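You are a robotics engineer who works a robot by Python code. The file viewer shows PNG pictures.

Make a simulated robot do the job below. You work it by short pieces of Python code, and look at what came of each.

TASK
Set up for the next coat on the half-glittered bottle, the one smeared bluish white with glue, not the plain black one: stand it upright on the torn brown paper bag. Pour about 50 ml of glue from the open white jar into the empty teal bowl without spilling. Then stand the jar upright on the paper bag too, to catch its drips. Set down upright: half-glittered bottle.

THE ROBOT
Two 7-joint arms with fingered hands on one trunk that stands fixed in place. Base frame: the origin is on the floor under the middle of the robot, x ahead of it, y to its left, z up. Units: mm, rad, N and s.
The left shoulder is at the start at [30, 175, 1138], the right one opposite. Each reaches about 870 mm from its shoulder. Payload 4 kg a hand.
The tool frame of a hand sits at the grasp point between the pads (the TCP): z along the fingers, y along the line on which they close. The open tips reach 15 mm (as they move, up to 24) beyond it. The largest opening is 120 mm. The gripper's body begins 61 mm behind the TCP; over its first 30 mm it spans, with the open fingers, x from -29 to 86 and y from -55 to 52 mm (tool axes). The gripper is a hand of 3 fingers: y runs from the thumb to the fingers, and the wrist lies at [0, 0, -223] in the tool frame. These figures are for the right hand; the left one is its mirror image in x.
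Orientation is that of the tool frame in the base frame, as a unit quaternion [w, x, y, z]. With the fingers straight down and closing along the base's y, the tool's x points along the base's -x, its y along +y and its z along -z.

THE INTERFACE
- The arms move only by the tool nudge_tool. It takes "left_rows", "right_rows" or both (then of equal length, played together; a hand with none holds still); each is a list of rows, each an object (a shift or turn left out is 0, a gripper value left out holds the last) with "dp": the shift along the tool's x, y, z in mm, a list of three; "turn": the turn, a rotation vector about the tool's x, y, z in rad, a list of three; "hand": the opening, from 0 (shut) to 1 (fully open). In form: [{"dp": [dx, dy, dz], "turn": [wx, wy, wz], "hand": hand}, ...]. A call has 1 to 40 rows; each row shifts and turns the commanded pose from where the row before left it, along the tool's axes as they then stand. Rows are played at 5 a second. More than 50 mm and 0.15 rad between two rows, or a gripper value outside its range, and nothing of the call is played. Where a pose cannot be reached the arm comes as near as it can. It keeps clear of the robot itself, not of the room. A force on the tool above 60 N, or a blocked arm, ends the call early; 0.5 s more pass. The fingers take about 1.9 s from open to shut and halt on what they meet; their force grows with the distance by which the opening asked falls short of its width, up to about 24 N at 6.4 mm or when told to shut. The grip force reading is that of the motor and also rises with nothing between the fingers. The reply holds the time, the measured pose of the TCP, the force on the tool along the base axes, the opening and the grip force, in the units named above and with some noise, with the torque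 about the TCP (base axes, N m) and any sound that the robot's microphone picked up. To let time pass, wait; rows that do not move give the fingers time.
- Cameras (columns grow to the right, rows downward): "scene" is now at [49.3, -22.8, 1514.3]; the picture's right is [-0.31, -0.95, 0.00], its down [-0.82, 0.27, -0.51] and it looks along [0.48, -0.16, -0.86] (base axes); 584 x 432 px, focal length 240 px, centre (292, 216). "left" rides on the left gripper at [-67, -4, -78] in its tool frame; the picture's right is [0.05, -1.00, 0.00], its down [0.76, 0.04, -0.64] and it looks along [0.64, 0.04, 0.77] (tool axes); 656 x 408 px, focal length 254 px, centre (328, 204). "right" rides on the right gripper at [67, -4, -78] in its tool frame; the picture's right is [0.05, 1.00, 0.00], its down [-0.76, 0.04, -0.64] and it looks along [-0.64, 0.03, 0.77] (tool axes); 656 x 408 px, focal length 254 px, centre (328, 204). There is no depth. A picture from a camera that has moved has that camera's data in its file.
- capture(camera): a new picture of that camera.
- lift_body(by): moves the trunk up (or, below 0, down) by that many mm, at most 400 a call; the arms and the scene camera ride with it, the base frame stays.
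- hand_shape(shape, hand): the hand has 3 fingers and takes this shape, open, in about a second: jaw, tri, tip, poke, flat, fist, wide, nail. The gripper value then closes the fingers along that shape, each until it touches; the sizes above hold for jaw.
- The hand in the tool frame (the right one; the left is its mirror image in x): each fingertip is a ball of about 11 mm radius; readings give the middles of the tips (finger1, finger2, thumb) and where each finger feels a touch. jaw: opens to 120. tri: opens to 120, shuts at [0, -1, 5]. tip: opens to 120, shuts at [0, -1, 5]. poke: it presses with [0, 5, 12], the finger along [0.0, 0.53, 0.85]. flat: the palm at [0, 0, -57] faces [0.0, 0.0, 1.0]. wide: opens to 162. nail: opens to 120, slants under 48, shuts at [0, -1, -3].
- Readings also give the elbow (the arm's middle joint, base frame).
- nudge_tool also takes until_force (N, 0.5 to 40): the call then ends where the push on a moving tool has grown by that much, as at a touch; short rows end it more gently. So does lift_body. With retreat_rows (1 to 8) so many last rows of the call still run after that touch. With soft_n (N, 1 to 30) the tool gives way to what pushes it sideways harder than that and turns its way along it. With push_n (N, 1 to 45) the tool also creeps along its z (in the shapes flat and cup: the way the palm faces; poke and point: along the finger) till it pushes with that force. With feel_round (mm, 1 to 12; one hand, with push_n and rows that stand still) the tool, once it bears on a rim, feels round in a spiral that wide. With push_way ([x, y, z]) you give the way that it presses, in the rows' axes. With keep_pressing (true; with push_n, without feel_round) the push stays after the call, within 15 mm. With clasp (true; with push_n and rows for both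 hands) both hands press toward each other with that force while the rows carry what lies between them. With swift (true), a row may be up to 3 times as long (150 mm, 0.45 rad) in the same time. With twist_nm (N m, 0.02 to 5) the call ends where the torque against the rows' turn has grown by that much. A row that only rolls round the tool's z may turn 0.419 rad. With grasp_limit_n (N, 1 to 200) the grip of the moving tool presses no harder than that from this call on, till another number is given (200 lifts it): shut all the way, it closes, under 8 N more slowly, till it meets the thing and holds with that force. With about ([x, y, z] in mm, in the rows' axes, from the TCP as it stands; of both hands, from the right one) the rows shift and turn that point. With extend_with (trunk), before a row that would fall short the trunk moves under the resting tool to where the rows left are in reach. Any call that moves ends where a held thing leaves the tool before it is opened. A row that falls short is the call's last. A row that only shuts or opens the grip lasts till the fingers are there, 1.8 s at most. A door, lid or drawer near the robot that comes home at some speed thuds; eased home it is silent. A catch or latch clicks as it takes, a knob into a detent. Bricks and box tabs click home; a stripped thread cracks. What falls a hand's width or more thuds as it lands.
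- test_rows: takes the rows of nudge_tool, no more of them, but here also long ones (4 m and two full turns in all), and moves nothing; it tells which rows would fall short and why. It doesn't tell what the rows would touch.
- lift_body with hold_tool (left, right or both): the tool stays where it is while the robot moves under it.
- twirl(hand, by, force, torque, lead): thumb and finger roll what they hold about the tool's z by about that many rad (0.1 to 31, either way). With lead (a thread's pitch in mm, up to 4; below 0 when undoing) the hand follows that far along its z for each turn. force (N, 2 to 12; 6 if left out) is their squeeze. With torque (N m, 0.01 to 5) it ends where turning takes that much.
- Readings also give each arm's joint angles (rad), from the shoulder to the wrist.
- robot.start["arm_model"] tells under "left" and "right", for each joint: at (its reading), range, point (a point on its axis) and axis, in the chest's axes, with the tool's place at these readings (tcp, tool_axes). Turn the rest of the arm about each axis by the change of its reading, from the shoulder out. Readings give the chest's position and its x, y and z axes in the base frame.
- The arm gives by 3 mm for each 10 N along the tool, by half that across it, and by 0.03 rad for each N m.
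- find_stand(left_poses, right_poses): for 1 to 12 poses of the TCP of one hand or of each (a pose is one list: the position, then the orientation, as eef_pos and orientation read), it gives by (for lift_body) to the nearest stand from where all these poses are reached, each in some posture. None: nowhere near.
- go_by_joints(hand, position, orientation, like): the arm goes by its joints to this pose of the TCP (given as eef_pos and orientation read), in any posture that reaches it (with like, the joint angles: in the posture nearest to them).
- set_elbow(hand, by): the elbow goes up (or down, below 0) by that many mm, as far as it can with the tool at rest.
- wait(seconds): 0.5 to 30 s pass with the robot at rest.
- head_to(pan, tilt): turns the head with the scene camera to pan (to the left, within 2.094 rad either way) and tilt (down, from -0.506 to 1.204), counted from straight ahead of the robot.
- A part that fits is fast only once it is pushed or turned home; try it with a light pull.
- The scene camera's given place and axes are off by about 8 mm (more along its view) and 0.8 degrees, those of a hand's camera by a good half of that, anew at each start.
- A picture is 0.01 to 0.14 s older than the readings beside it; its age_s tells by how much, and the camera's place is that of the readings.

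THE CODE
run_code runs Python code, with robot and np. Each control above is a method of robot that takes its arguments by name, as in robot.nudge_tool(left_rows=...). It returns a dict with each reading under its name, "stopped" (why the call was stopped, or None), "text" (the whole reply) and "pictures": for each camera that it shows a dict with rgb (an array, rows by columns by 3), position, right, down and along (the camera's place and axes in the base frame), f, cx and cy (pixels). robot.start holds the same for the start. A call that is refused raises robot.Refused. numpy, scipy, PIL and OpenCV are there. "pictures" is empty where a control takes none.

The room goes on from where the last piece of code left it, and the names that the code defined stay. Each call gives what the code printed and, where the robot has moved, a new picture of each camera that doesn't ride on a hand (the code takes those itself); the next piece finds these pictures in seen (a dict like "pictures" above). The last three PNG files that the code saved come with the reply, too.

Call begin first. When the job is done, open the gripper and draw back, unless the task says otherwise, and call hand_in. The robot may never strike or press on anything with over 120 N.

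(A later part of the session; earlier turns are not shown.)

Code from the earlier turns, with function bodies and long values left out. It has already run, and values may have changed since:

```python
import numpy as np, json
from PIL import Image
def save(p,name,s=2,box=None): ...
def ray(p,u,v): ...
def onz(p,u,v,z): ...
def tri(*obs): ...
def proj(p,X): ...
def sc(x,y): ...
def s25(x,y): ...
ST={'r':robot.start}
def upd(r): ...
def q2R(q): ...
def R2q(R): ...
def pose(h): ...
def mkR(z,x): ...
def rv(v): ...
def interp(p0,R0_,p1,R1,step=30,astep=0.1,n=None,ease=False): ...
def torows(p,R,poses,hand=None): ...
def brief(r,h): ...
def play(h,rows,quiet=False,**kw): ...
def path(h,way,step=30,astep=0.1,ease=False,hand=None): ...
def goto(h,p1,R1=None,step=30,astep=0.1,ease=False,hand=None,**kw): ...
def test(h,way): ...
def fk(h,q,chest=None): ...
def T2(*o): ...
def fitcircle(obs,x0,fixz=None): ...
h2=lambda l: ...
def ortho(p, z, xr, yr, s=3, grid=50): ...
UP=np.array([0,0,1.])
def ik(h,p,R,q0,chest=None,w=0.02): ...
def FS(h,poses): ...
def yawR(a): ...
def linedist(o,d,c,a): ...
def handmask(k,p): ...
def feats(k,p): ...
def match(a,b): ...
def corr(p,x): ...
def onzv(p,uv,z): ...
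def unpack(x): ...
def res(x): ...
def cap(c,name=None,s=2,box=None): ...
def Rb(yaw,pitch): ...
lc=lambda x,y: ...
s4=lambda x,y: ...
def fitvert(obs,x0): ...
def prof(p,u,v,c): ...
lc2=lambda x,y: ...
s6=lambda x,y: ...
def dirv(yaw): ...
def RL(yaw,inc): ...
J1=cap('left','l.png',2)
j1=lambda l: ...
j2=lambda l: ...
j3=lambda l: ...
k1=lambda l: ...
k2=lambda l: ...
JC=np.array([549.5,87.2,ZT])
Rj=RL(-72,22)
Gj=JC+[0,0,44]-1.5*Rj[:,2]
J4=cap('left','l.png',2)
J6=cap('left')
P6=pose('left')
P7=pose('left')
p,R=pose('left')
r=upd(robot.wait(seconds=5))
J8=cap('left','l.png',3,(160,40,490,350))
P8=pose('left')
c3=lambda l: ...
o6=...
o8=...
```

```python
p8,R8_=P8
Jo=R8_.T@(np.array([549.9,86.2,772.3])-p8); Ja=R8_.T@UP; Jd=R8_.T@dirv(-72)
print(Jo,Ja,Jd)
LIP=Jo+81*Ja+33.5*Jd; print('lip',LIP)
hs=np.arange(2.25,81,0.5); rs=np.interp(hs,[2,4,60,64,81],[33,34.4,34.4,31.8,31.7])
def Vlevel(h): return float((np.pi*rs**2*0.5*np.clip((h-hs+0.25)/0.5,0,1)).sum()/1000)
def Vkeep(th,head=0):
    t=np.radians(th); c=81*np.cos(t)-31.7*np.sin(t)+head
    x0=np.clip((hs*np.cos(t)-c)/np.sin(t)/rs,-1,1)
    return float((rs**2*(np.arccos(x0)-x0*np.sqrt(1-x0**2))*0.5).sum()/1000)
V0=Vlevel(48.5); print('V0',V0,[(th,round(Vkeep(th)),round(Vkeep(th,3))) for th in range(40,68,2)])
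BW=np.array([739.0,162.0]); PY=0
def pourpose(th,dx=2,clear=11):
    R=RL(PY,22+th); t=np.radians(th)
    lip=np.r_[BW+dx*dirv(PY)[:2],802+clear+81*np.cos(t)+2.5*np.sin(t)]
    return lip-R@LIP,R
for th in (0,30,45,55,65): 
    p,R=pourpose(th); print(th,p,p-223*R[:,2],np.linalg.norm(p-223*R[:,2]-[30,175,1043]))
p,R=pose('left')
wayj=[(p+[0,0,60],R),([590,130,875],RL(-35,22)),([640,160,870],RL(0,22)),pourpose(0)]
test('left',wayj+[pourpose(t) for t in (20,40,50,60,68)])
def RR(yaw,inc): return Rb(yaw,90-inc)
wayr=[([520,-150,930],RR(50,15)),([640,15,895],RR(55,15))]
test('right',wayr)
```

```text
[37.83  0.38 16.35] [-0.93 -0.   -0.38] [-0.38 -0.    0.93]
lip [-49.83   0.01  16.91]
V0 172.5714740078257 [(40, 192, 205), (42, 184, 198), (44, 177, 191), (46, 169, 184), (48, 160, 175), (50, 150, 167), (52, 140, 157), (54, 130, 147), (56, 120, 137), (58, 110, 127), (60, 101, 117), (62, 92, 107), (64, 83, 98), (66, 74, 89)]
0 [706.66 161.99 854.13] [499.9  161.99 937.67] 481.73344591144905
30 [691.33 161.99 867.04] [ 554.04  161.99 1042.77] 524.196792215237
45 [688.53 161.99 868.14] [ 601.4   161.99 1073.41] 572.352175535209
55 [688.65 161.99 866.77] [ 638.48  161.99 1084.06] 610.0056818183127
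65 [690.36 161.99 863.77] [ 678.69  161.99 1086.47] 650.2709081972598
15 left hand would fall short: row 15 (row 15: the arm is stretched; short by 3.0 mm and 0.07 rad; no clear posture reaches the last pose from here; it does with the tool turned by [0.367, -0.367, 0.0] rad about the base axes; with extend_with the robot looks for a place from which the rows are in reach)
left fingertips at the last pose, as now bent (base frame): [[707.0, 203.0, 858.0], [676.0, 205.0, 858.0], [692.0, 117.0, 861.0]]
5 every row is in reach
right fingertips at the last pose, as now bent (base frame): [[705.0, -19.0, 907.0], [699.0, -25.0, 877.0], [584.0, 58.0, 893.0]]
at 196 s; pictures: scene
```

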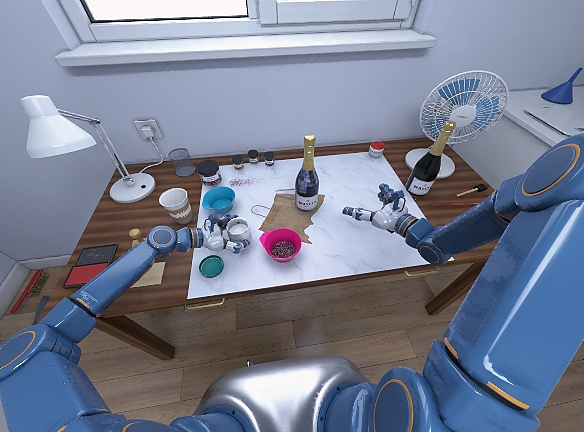

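```python
r=play('left',path('left',wayj[:1],10,0.05,ease=True))
r=play('left',path('left',wayj[1:2],12,0.06,ease=True))
r=play('left',path('left',wayj[2:3],12,0.06,ease=True))
assert 60<r['left_opening']<68
r=play('right',path('right',wayr[:1],25,0.1,ease=True,hand=0.6))
r=play('right',path('right',wayr[1:],20,0.1,ease=True))
r=goto('left',*pourpose(0,-3),step=10,ease=True)
r=upd(robot.wait(seconds=2))
Q0=cap('right','r.png',2); J9=cap('left','l.png',2)
```

```text
t=197.7 stop=None pos=[552.0, 87.0, 874.2] q=[0.454, 0.486, 0.67, -0.33] F=[-1.0, 0.4, -2.0] T=[-0.03, 0.01, -0.03] open=63.9 gf=14.8 j=[1.065, 1.466, 1.34, 1.696, -0.789, 0.682, 0.452] el=[222.5, 440.0, 973.2] chest=1042.8
t=201.3 stop=None pos=[589.6, 129.0, 875.7] q=[0.533, 0.249, 0.791, -0.169] F=[1.0, 0.6, -2.0] T=[0.01, -0.01, 0.04] open=63.5 gf=15.2 j=[0.84, 0.937, 0.752, 2.007, -0.614, -0.361, 0.89] el=[240.3, 416.7, 1145.2] chest=1044.7
t=204.8 stop=None pos=[638.1, 159.9, 869.6] q=[0.558, 0.0, 0.83, 0.0] F=[0.3, -0.5, -1.3] T=[0.0, 0.0, 0.03] open=63.4 gf=15.0 j=[0.452, 0.939, 0.501, 1.977, 0.171, -0.955, 0.723] el=[297.2, 337.2, 1167.7] chest=1044.7
t=207.1 stop=None pos=[522.0, -149.7, 928.6] q=[-0.254, 0.719, 0.337, 0.552] F=[-0.9, 1.0, -1.1] T=[0.03, 0.0, 0.0] open=72.4 gf=0.0 j=[0.284, 0.6, -0.138, 2.094, -1.431, -1.002, 1.84] el=[238.4, -321.5, 1262.0] chest=1044.6
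t=210.7 stop=None pos=[639.0, 14.7, 896.6] q=[-0.283, 0.705, 0.365, 0.539] F=[0.0, 0.5, 0.9] T=[0.01, 0.01, -0.02] open=72.5 gf=0.1 j=[0.033, 0.984, -0.007, 1.62, -1.295, -0.782, 1.958] el=[327.0, -235.7, 1186.4] chest=1045.6
t=213.1 stop=None pos=[702.1, 162.7, 853.1] q=[0.558, 0.0, 0.83, 0.0] F=[-0.7, 0.4, -2.3] T=[0.01, -0.03, 0.03] open=63.4 gf=14.9 j=[0.398, 1.059, 0.471, 1.693, 0.18, -0.803, 0.682] el=[318.0, 319.7, 1136.3] chest=1045.6
at 215 s; pictures: scene, r.png, l.png
```

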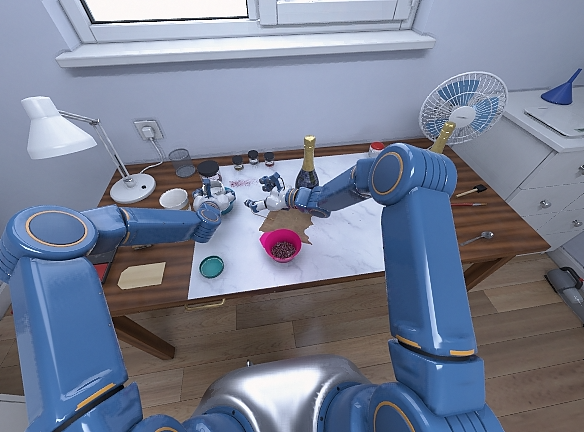

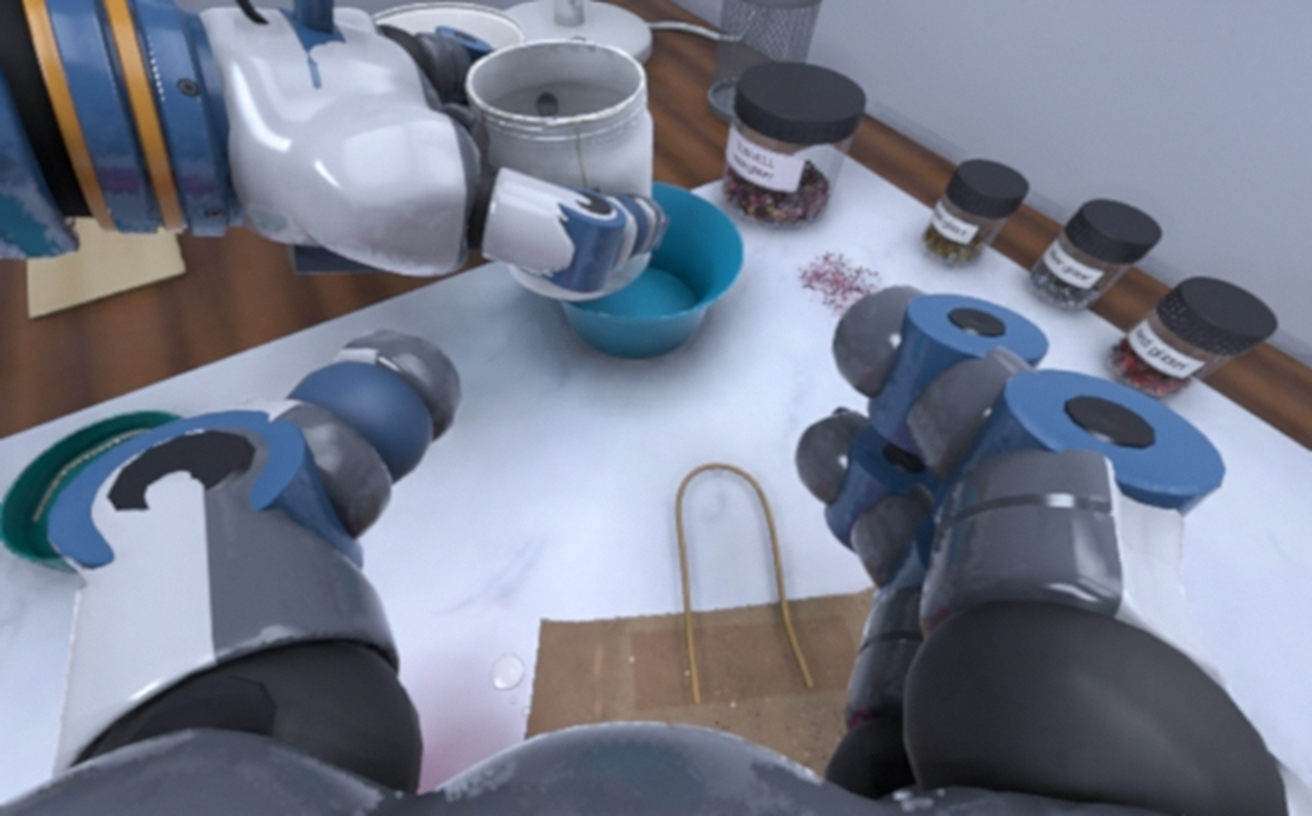

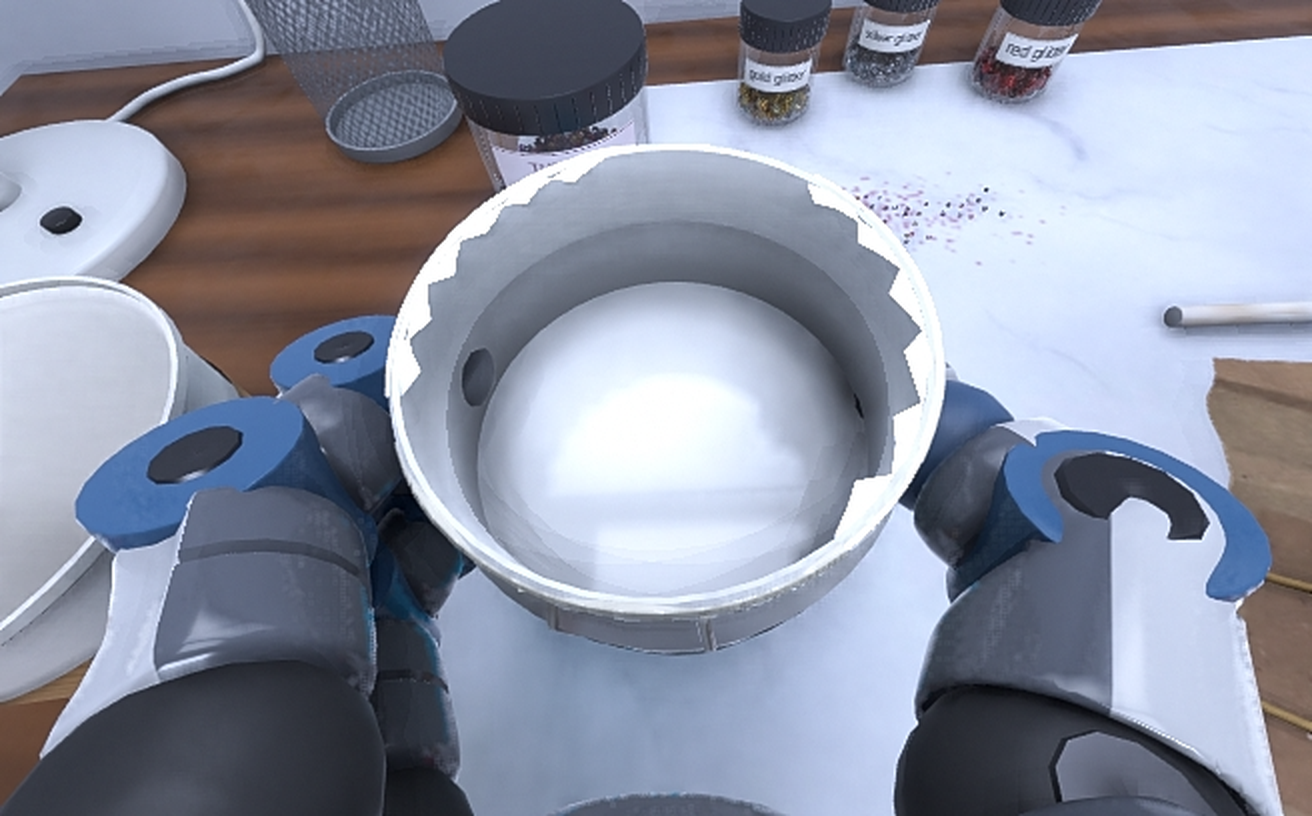

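```python
goto('right',[680,20,897],RR(55,15),step=10,ease=True)
def weigh(s):
    r=upd(robot.wait(seconds=s)); return r['left_mean force']
print('upright',weigh(20),weigh(20))
def tilt(th0,th1,dth=1.5,dx=-3,quiet=False,tail=0):
    n=max(1,int(np.ceil(abs(th1-th0)/dth)))
    p,R=pourpose(th0,dx)
    rows=torows(p,R,[pourpose(t,dx) for t in np.linspace(th0,th1,n+1)[1:]])+[{}]*tail
    return play('left',rows,quiet=quiet)
def state():
    p,R=pose('left'); return np.round(p+R@LIP,1),round(float(np.degrees(np.arccos((R@Ja)[2]))),2)
print(state())
tilt(0,38,1.5); print(state())
Ja_=cap('left'); print('38',weigh(20),weigh(20)); print(state())
Q1=cap('right','r.png',4,(180,0,480,220)); J10=cap('left','l.png',2); save(Ja_,'a.png',2)
```

```text
t=216.8 stop=None pos=[680.3, 19.6, 896.6] q=[-0.281, 0.702, 0.367, 0.542] F=[-0.3, -0.5, 0.3] T=[0.0, 0.01, 0.01] open=72.5 gf=0.1 j=[0.017, 1.072, -0.017, 1.41, -1.4, -0.759, 2.121] el=[336.5, -227.2, 1163.3] chest=1045.6
upright [0.02, 0.0, -2.21] [0.02, 0.06, -2.18]
(array([736.7, 162.8, 893.1]), 0.23)
t=262.4 stop=None pos=[684.7, 163.7, 868.3] q=[0.261, -0.002, 0.965, 0.0] F=[0.9, -0.8, -1.6] T=[-0.01, -0.02, 0.0] open=63.4 gf=15.2 j=[0.145, 0.918, 0.295, 1.368, 2.014, -0.579, -0.801] el=[314.5, 266.7, 1198.1] chest=1044.8
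(array([736.3, 163.9, 878.8]), 37.62)
38 [0.01, -0.07, -2.18] [-0.07, 0.0, -2.2]
(array([736.4, 164. , 878.6]), 37.62)
at 302 s; pictures: scene, r.png, l.png, a.png
```

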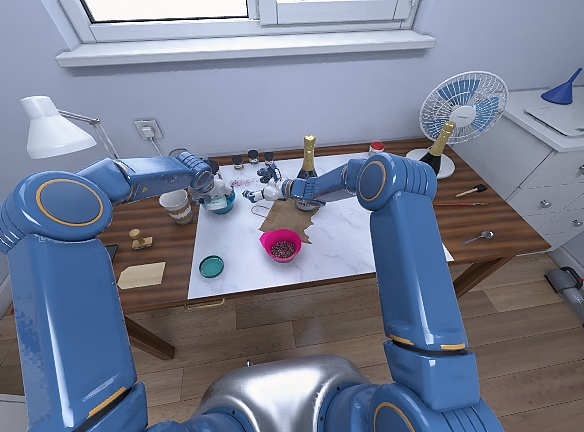

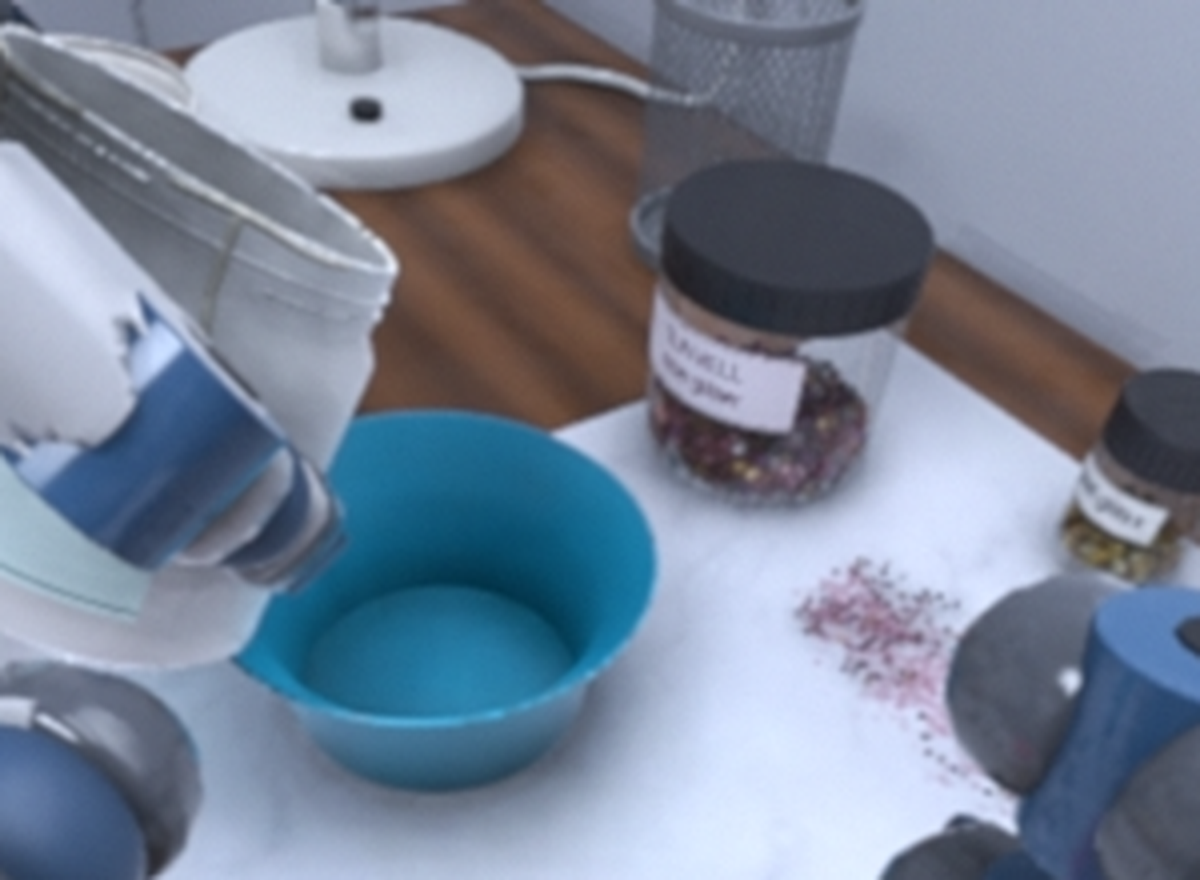

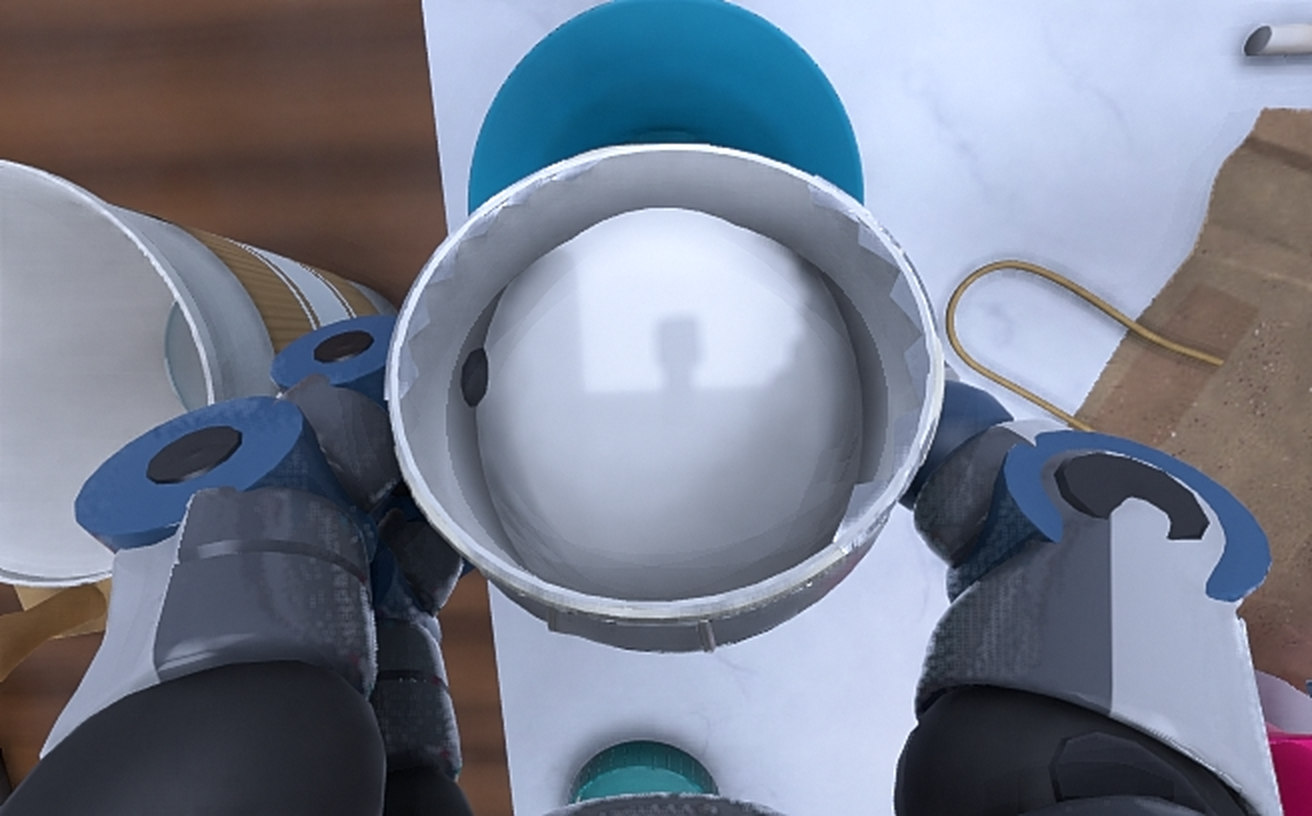

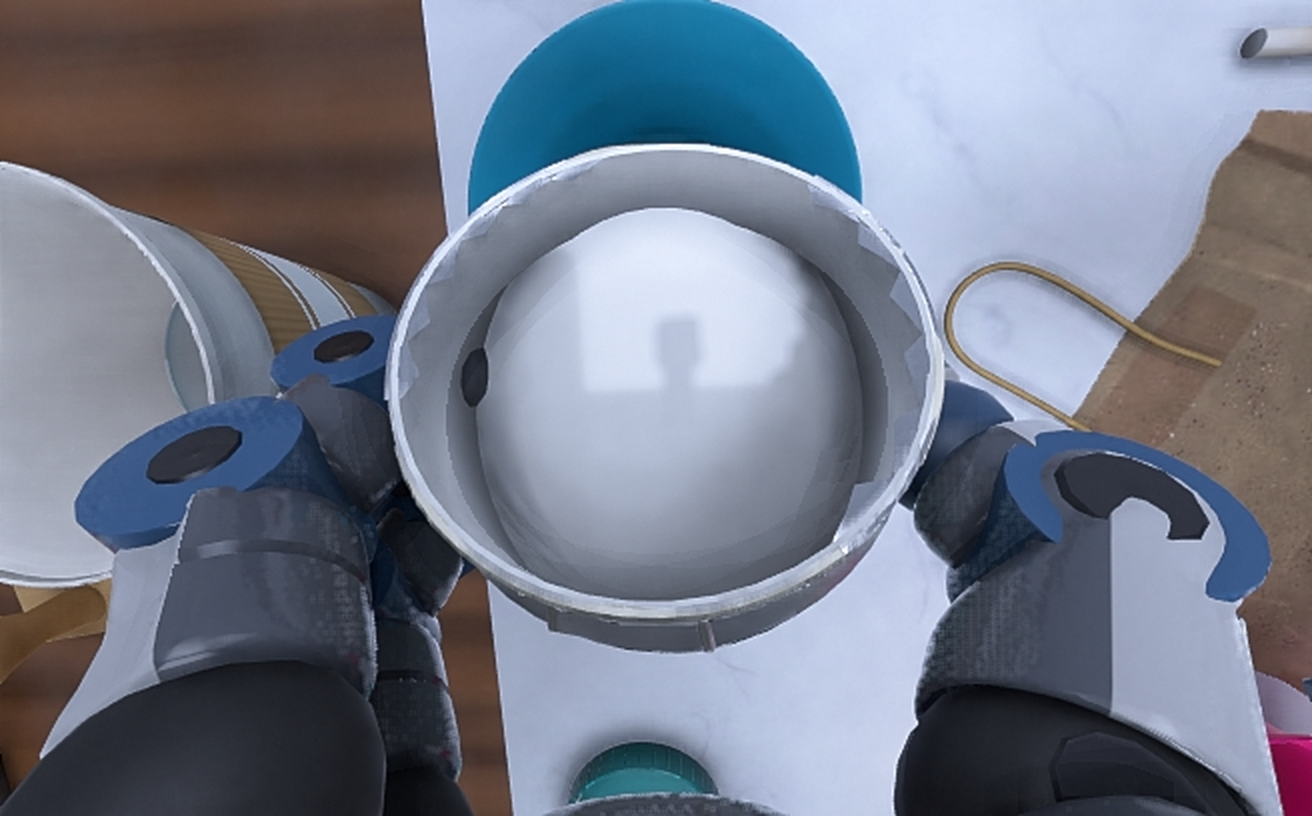

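```python
def wallh(p,P,u,v,r):
    o,d=ray(p,u,v); o=P[1].T@(o-P[0])-Jo; d=P[1].T@d
    op=o-Ja*(o@Ja); dp=d-Ja*(d@Ja); a=dp@dp;b=2*op@dp;c=op@op-r*r; t=(-b+np.sqrt(b*b-4*a*c))/(2*a); return float((o+t*d)@Ja)
P10=pose('left')
print('edge h at 38:',wallh(J10,P10,333,207/2,31.8),'rim',wallh(J10,P10,333,151/2,31.7))
def montage(ims,name,cols=4):
    w,h=ims[0].size; M=Image.new('RGB',(w*cols,h*((len(ims)+cols-1)//cols)))
    for i,m in enumerate(ims): M.paste(m,((i%cols)*w,(i//cols)*h))
    M.save(name)
def crop(p,box,s): 
    im=Image.fromarray(np.asarray(p['rgb'])).crop(box); return im.resize((int(im.width*s),int(im.height*s)),Image.LANCZOS)
RB=(210,30,360,210); LB=(230,0,440,170)
rs_=[];ls_=[]
def snap(tag):
    rs_.append(crop(cap('right'),RB,2.4)); ls_.append(crop(cap('left'),LB,1.7)); print(tag,ST['r']['time'],state())
tilt(38,47,1.5,quiet=True); snap('47')
tilt(47,50,1.0,quiet=True); snap('50')
tilt(50,52,1.0,quiet=True); snap('52')
for i in range(4):
    print(weigh(2)); snap('52')
tilt(52,40,2,quiet=True); snap('40')
print(weigh(20)); 
montage(rs_,'r.png'); montage(ls_,'l.png'); Q2=cap('right','a.png',4,(180,0,480,260))
```

```text
edge h at 38: 66.46424190813008 rim 77.27242075113882
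47 303.8 (array([735.3, 163.3, 868. ]), 46.58)
50 304.6 (array([735.7, 163.1, 865.1]), 49.71)
52 305.4 (array([735.8, 163.8, 865. ]), 51.57)
[0.01, 0.13, -2.16]
52 308.6 (array([735.7, 163.9, 864.8]), 51.57)
[0.05, -0.03, -2.1]
52 312.1 (array([735.7, 163.9, 864.8]), 51.57)
[0.15, 0.04, -2.13]
52 315.3 (array([735.7, 163.9, 864.8]), 51.57)
[-0.14, 0.08, -2.27]
52 318.6 (array([735.7, 163.9, 864.8]), 51.57)
40 321.4 (array([736.7, 163.8, 877.5]), 39.65)
[-0.06, 0.02, -2.17]
at 342 s; pictures: scene, r.png, l.png, a.png
```

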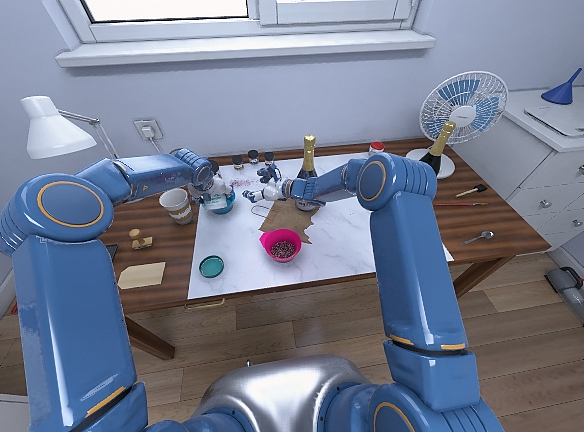

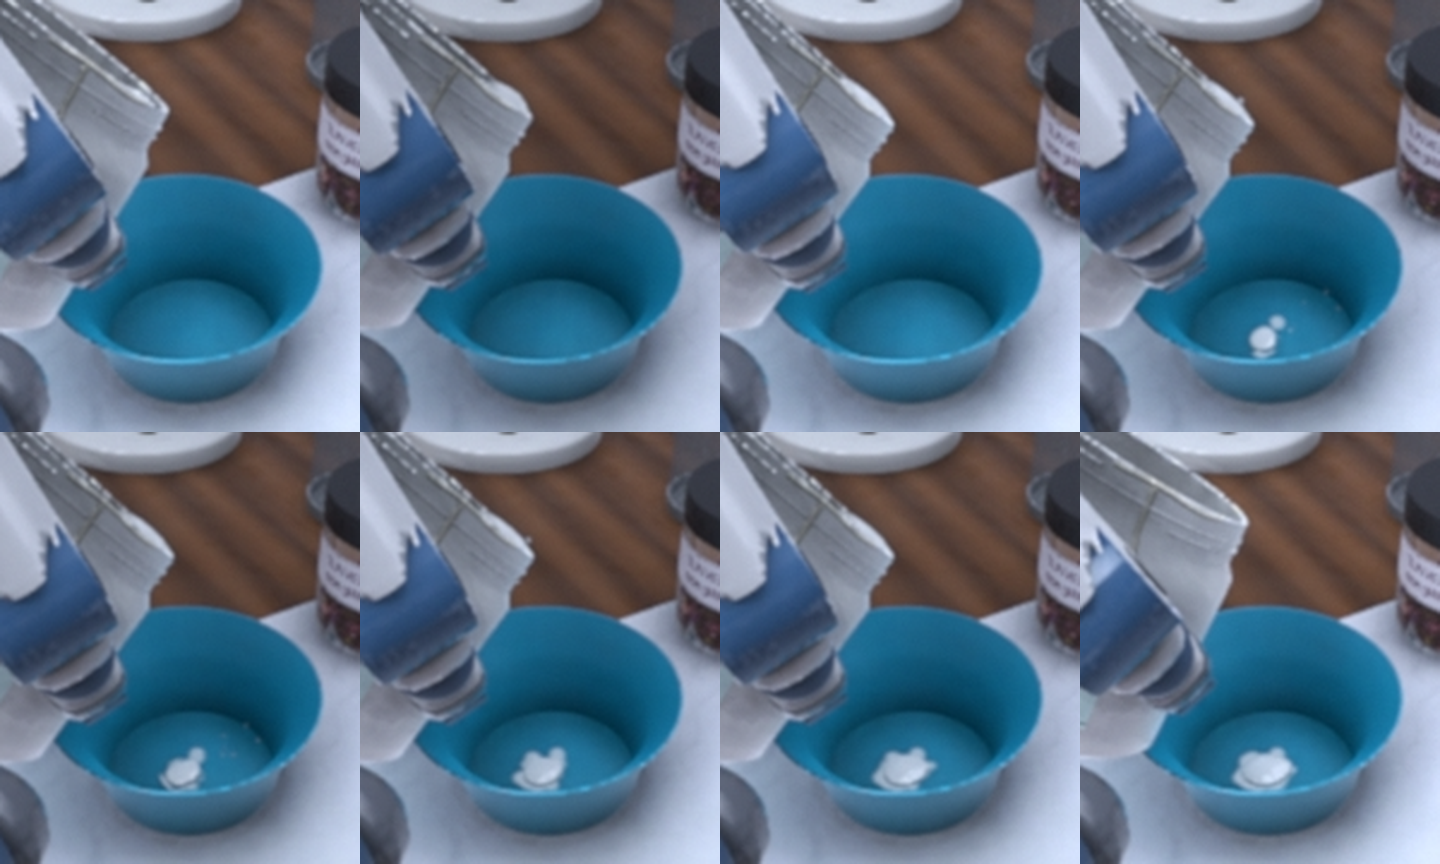

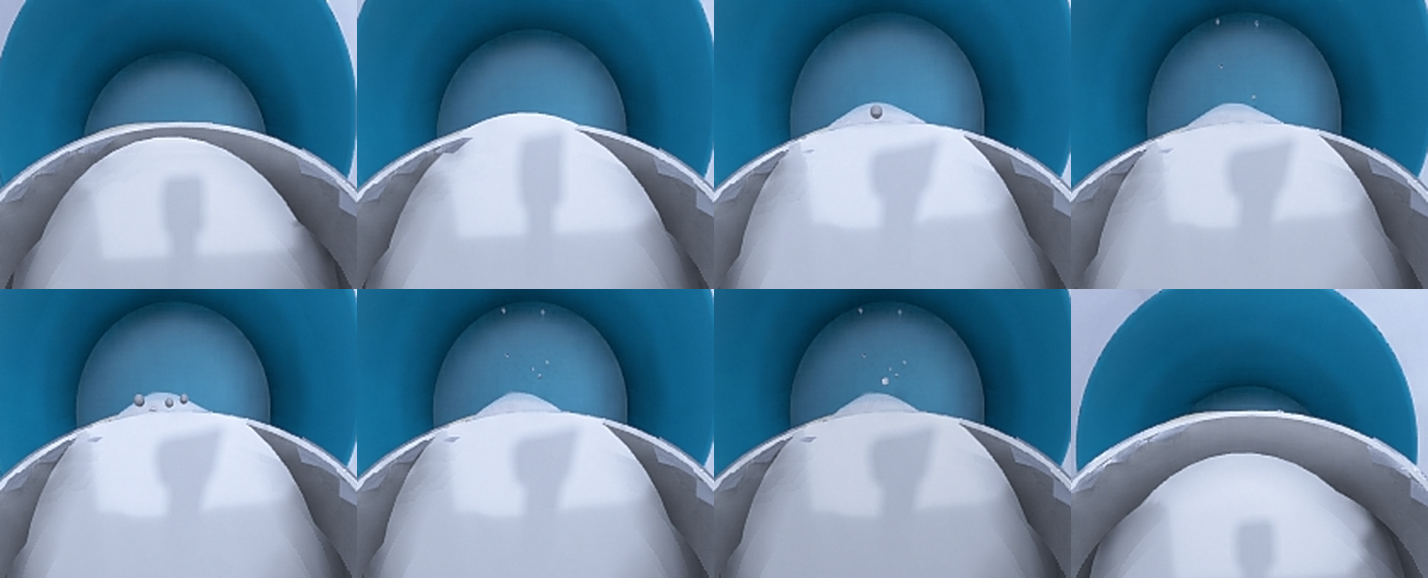

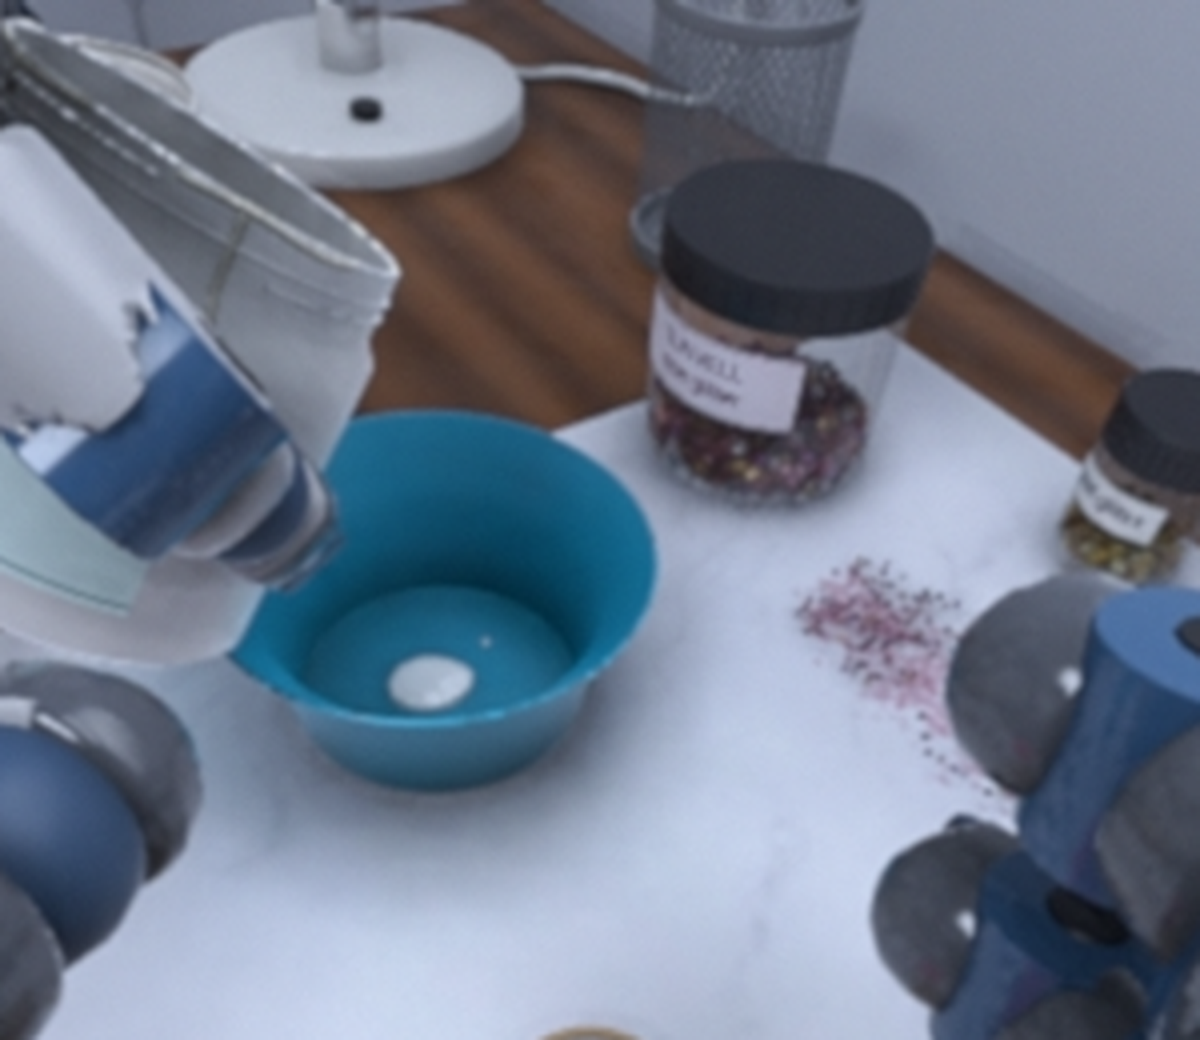

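```python
for dx in (-3,-8):
    print(dx,end=' '); test('left',[pourpose(t,dx) for t in (50,58,60,62,63,64,65,66,67)])
rs_=[];ls_=[]
tilt(40,57,1.7,quiet=True); snap('57')
for i in range(5):
    print(weigh(1.2)); snap('57')
tilt(57,48,2,quiet=True); snap('48'); print(weigh(2))
tilt(48,38,2,quiet=True); snap('38')
print(weigh(30)); 
montage(rs_,'r.png'); montage(ls_,'l.png'); J11=cap('left','a.png',2); P11=pose('left')
```

```text
-3 9 every row is in reach
left fingertips at the last pose, as now bent (base frame): [[701.0, 203.0, 858.0], [670.0, 204.0, 857.0], [686.0, 117.0, 859.0]]
-8 9 every row is in reach
left fingertips at the last pose, as now bent (base frame): [[696.0, 203.0, 858.0], [665.0, 204.0, 857.0], [681.0, 117.0, 859.0]]
57 344.9 (array([736.9, 164.1, 858.1]), 56.87)
[0.09, -0.02, -2.08]
57 347.4 (array([736.8, 164. , 858. ]), 56.87)
[-0.03, 0.03, -2.15]
57 349.9 (array([736.8, 164. , 858. ]), 56.87)
[0.19, -0.16, -1.79]
57 352.3 (array([736.8, 164. , 858. ]), 56.87)
[0.1, 0.06, -1.94]
57 354.9 (array([736.8, 164. , 858. ]), 56.87)
[0.11, -0.12, -1.8]
57 357.4 (array([736.8, 164. , 858. ]), 56.87)
48 360.0 (array([736.8, 165.2, 868.2]), 47.74)
[0.03, -0.08, -1.95]
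38 363.8 (array([736. , 162.4, 878. ]), 37.77)
[0.01, -0.05, -2.01]
at 394 s; pictures: scene, r.png, l.png, a.png
```

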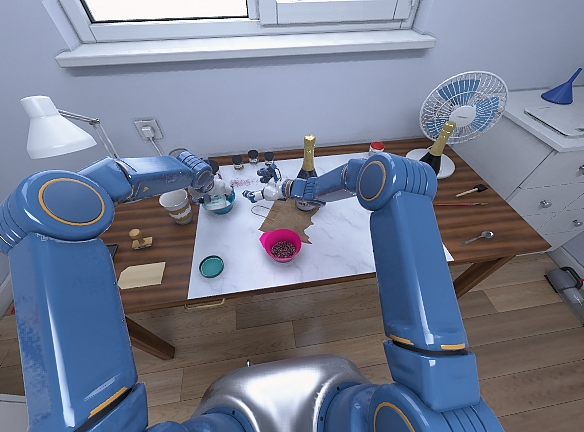

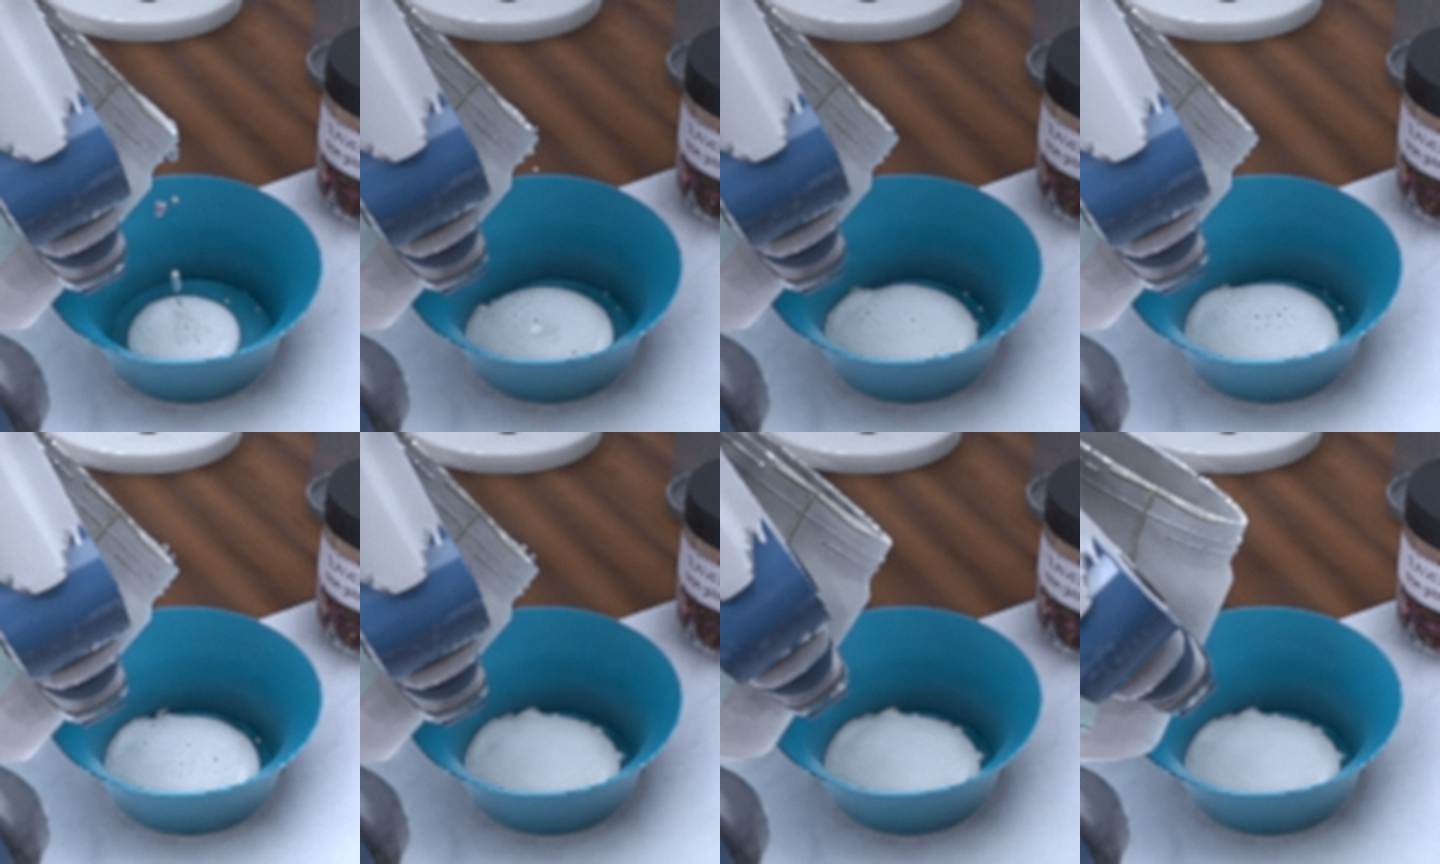

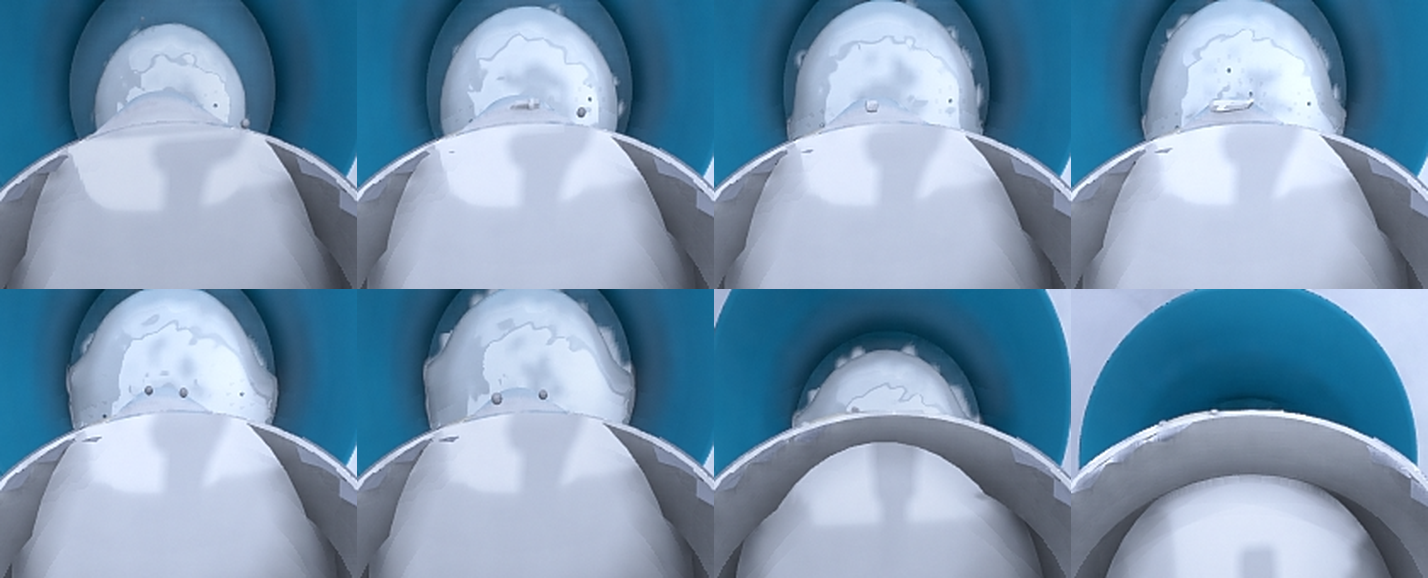

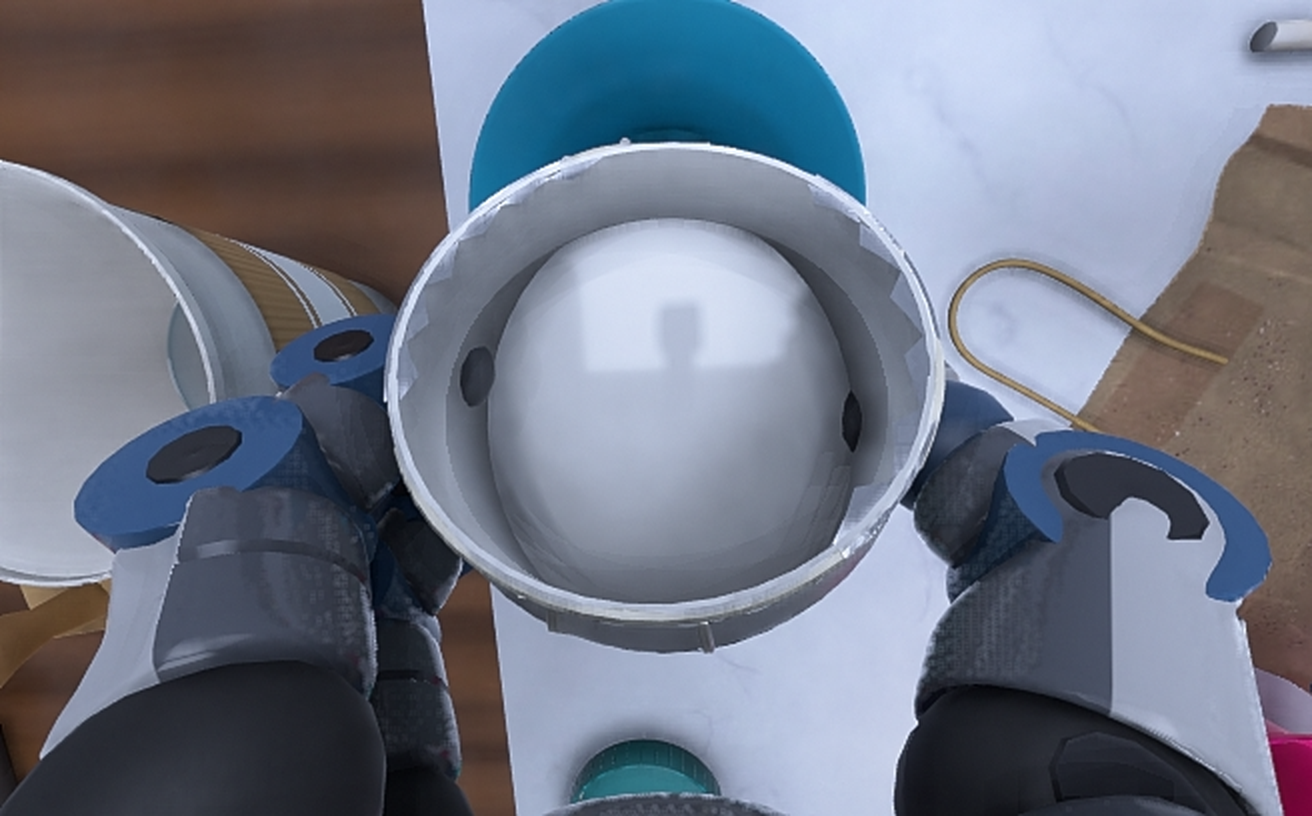

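```python
tilt(38,0,2.5,quiet=True); print(weigh(30),weigh(30),state())
J12=cap('left'); P12=pose('left')
def col(p,u0=331,u1=345): return np.asarray(p['rgb'])[:,u0:u1].astype(float).mean((1,2))
def edge(p,v0,v1,sign=1):
    c=col(p); g=sign*np.diff(c); i=v0+np.argmax(g[v0:v1]); w=np.clip(g[i-1:i+2],0,None); return float((w@np.arange(i-1,i+2))/w.sum()+1)
for n,p in (('before',J9),('now',J12)):
    e=edge(p,125,175); print(n,'glue v',e,'neck v',edge(p,100,120,-1),'rim',edge(p,73,82,-1),'h',wallh(p,(np.array(p['position'])-P12[1]@(P12[1].T@(J12['position']-P12[0])),P12[1]),338,e,34.4))
montage([crop(J9,(180,50,490,340),2.3),crop(J12,(180,50,490,340),2.3)],'a.png',2)
Q3=cap('right','r.png',4,(180,0,480,260))
```

```text
[-0.05, -0.02, -1.92] [-0.01, -0.01, -1.97] (array([736.3, 163.1, 893.8]), 0.54)
before glue v 141.0297410776767 neck v 110.10110803324099 rim 75.02334630350195 h 44.459246442291466
now glue v 149.9834968777877 neck v 109.89113924050633 rim 75.25678233438485 h 39.325613391109826
at 457 s; pictures: scene, a.png, r.png
```

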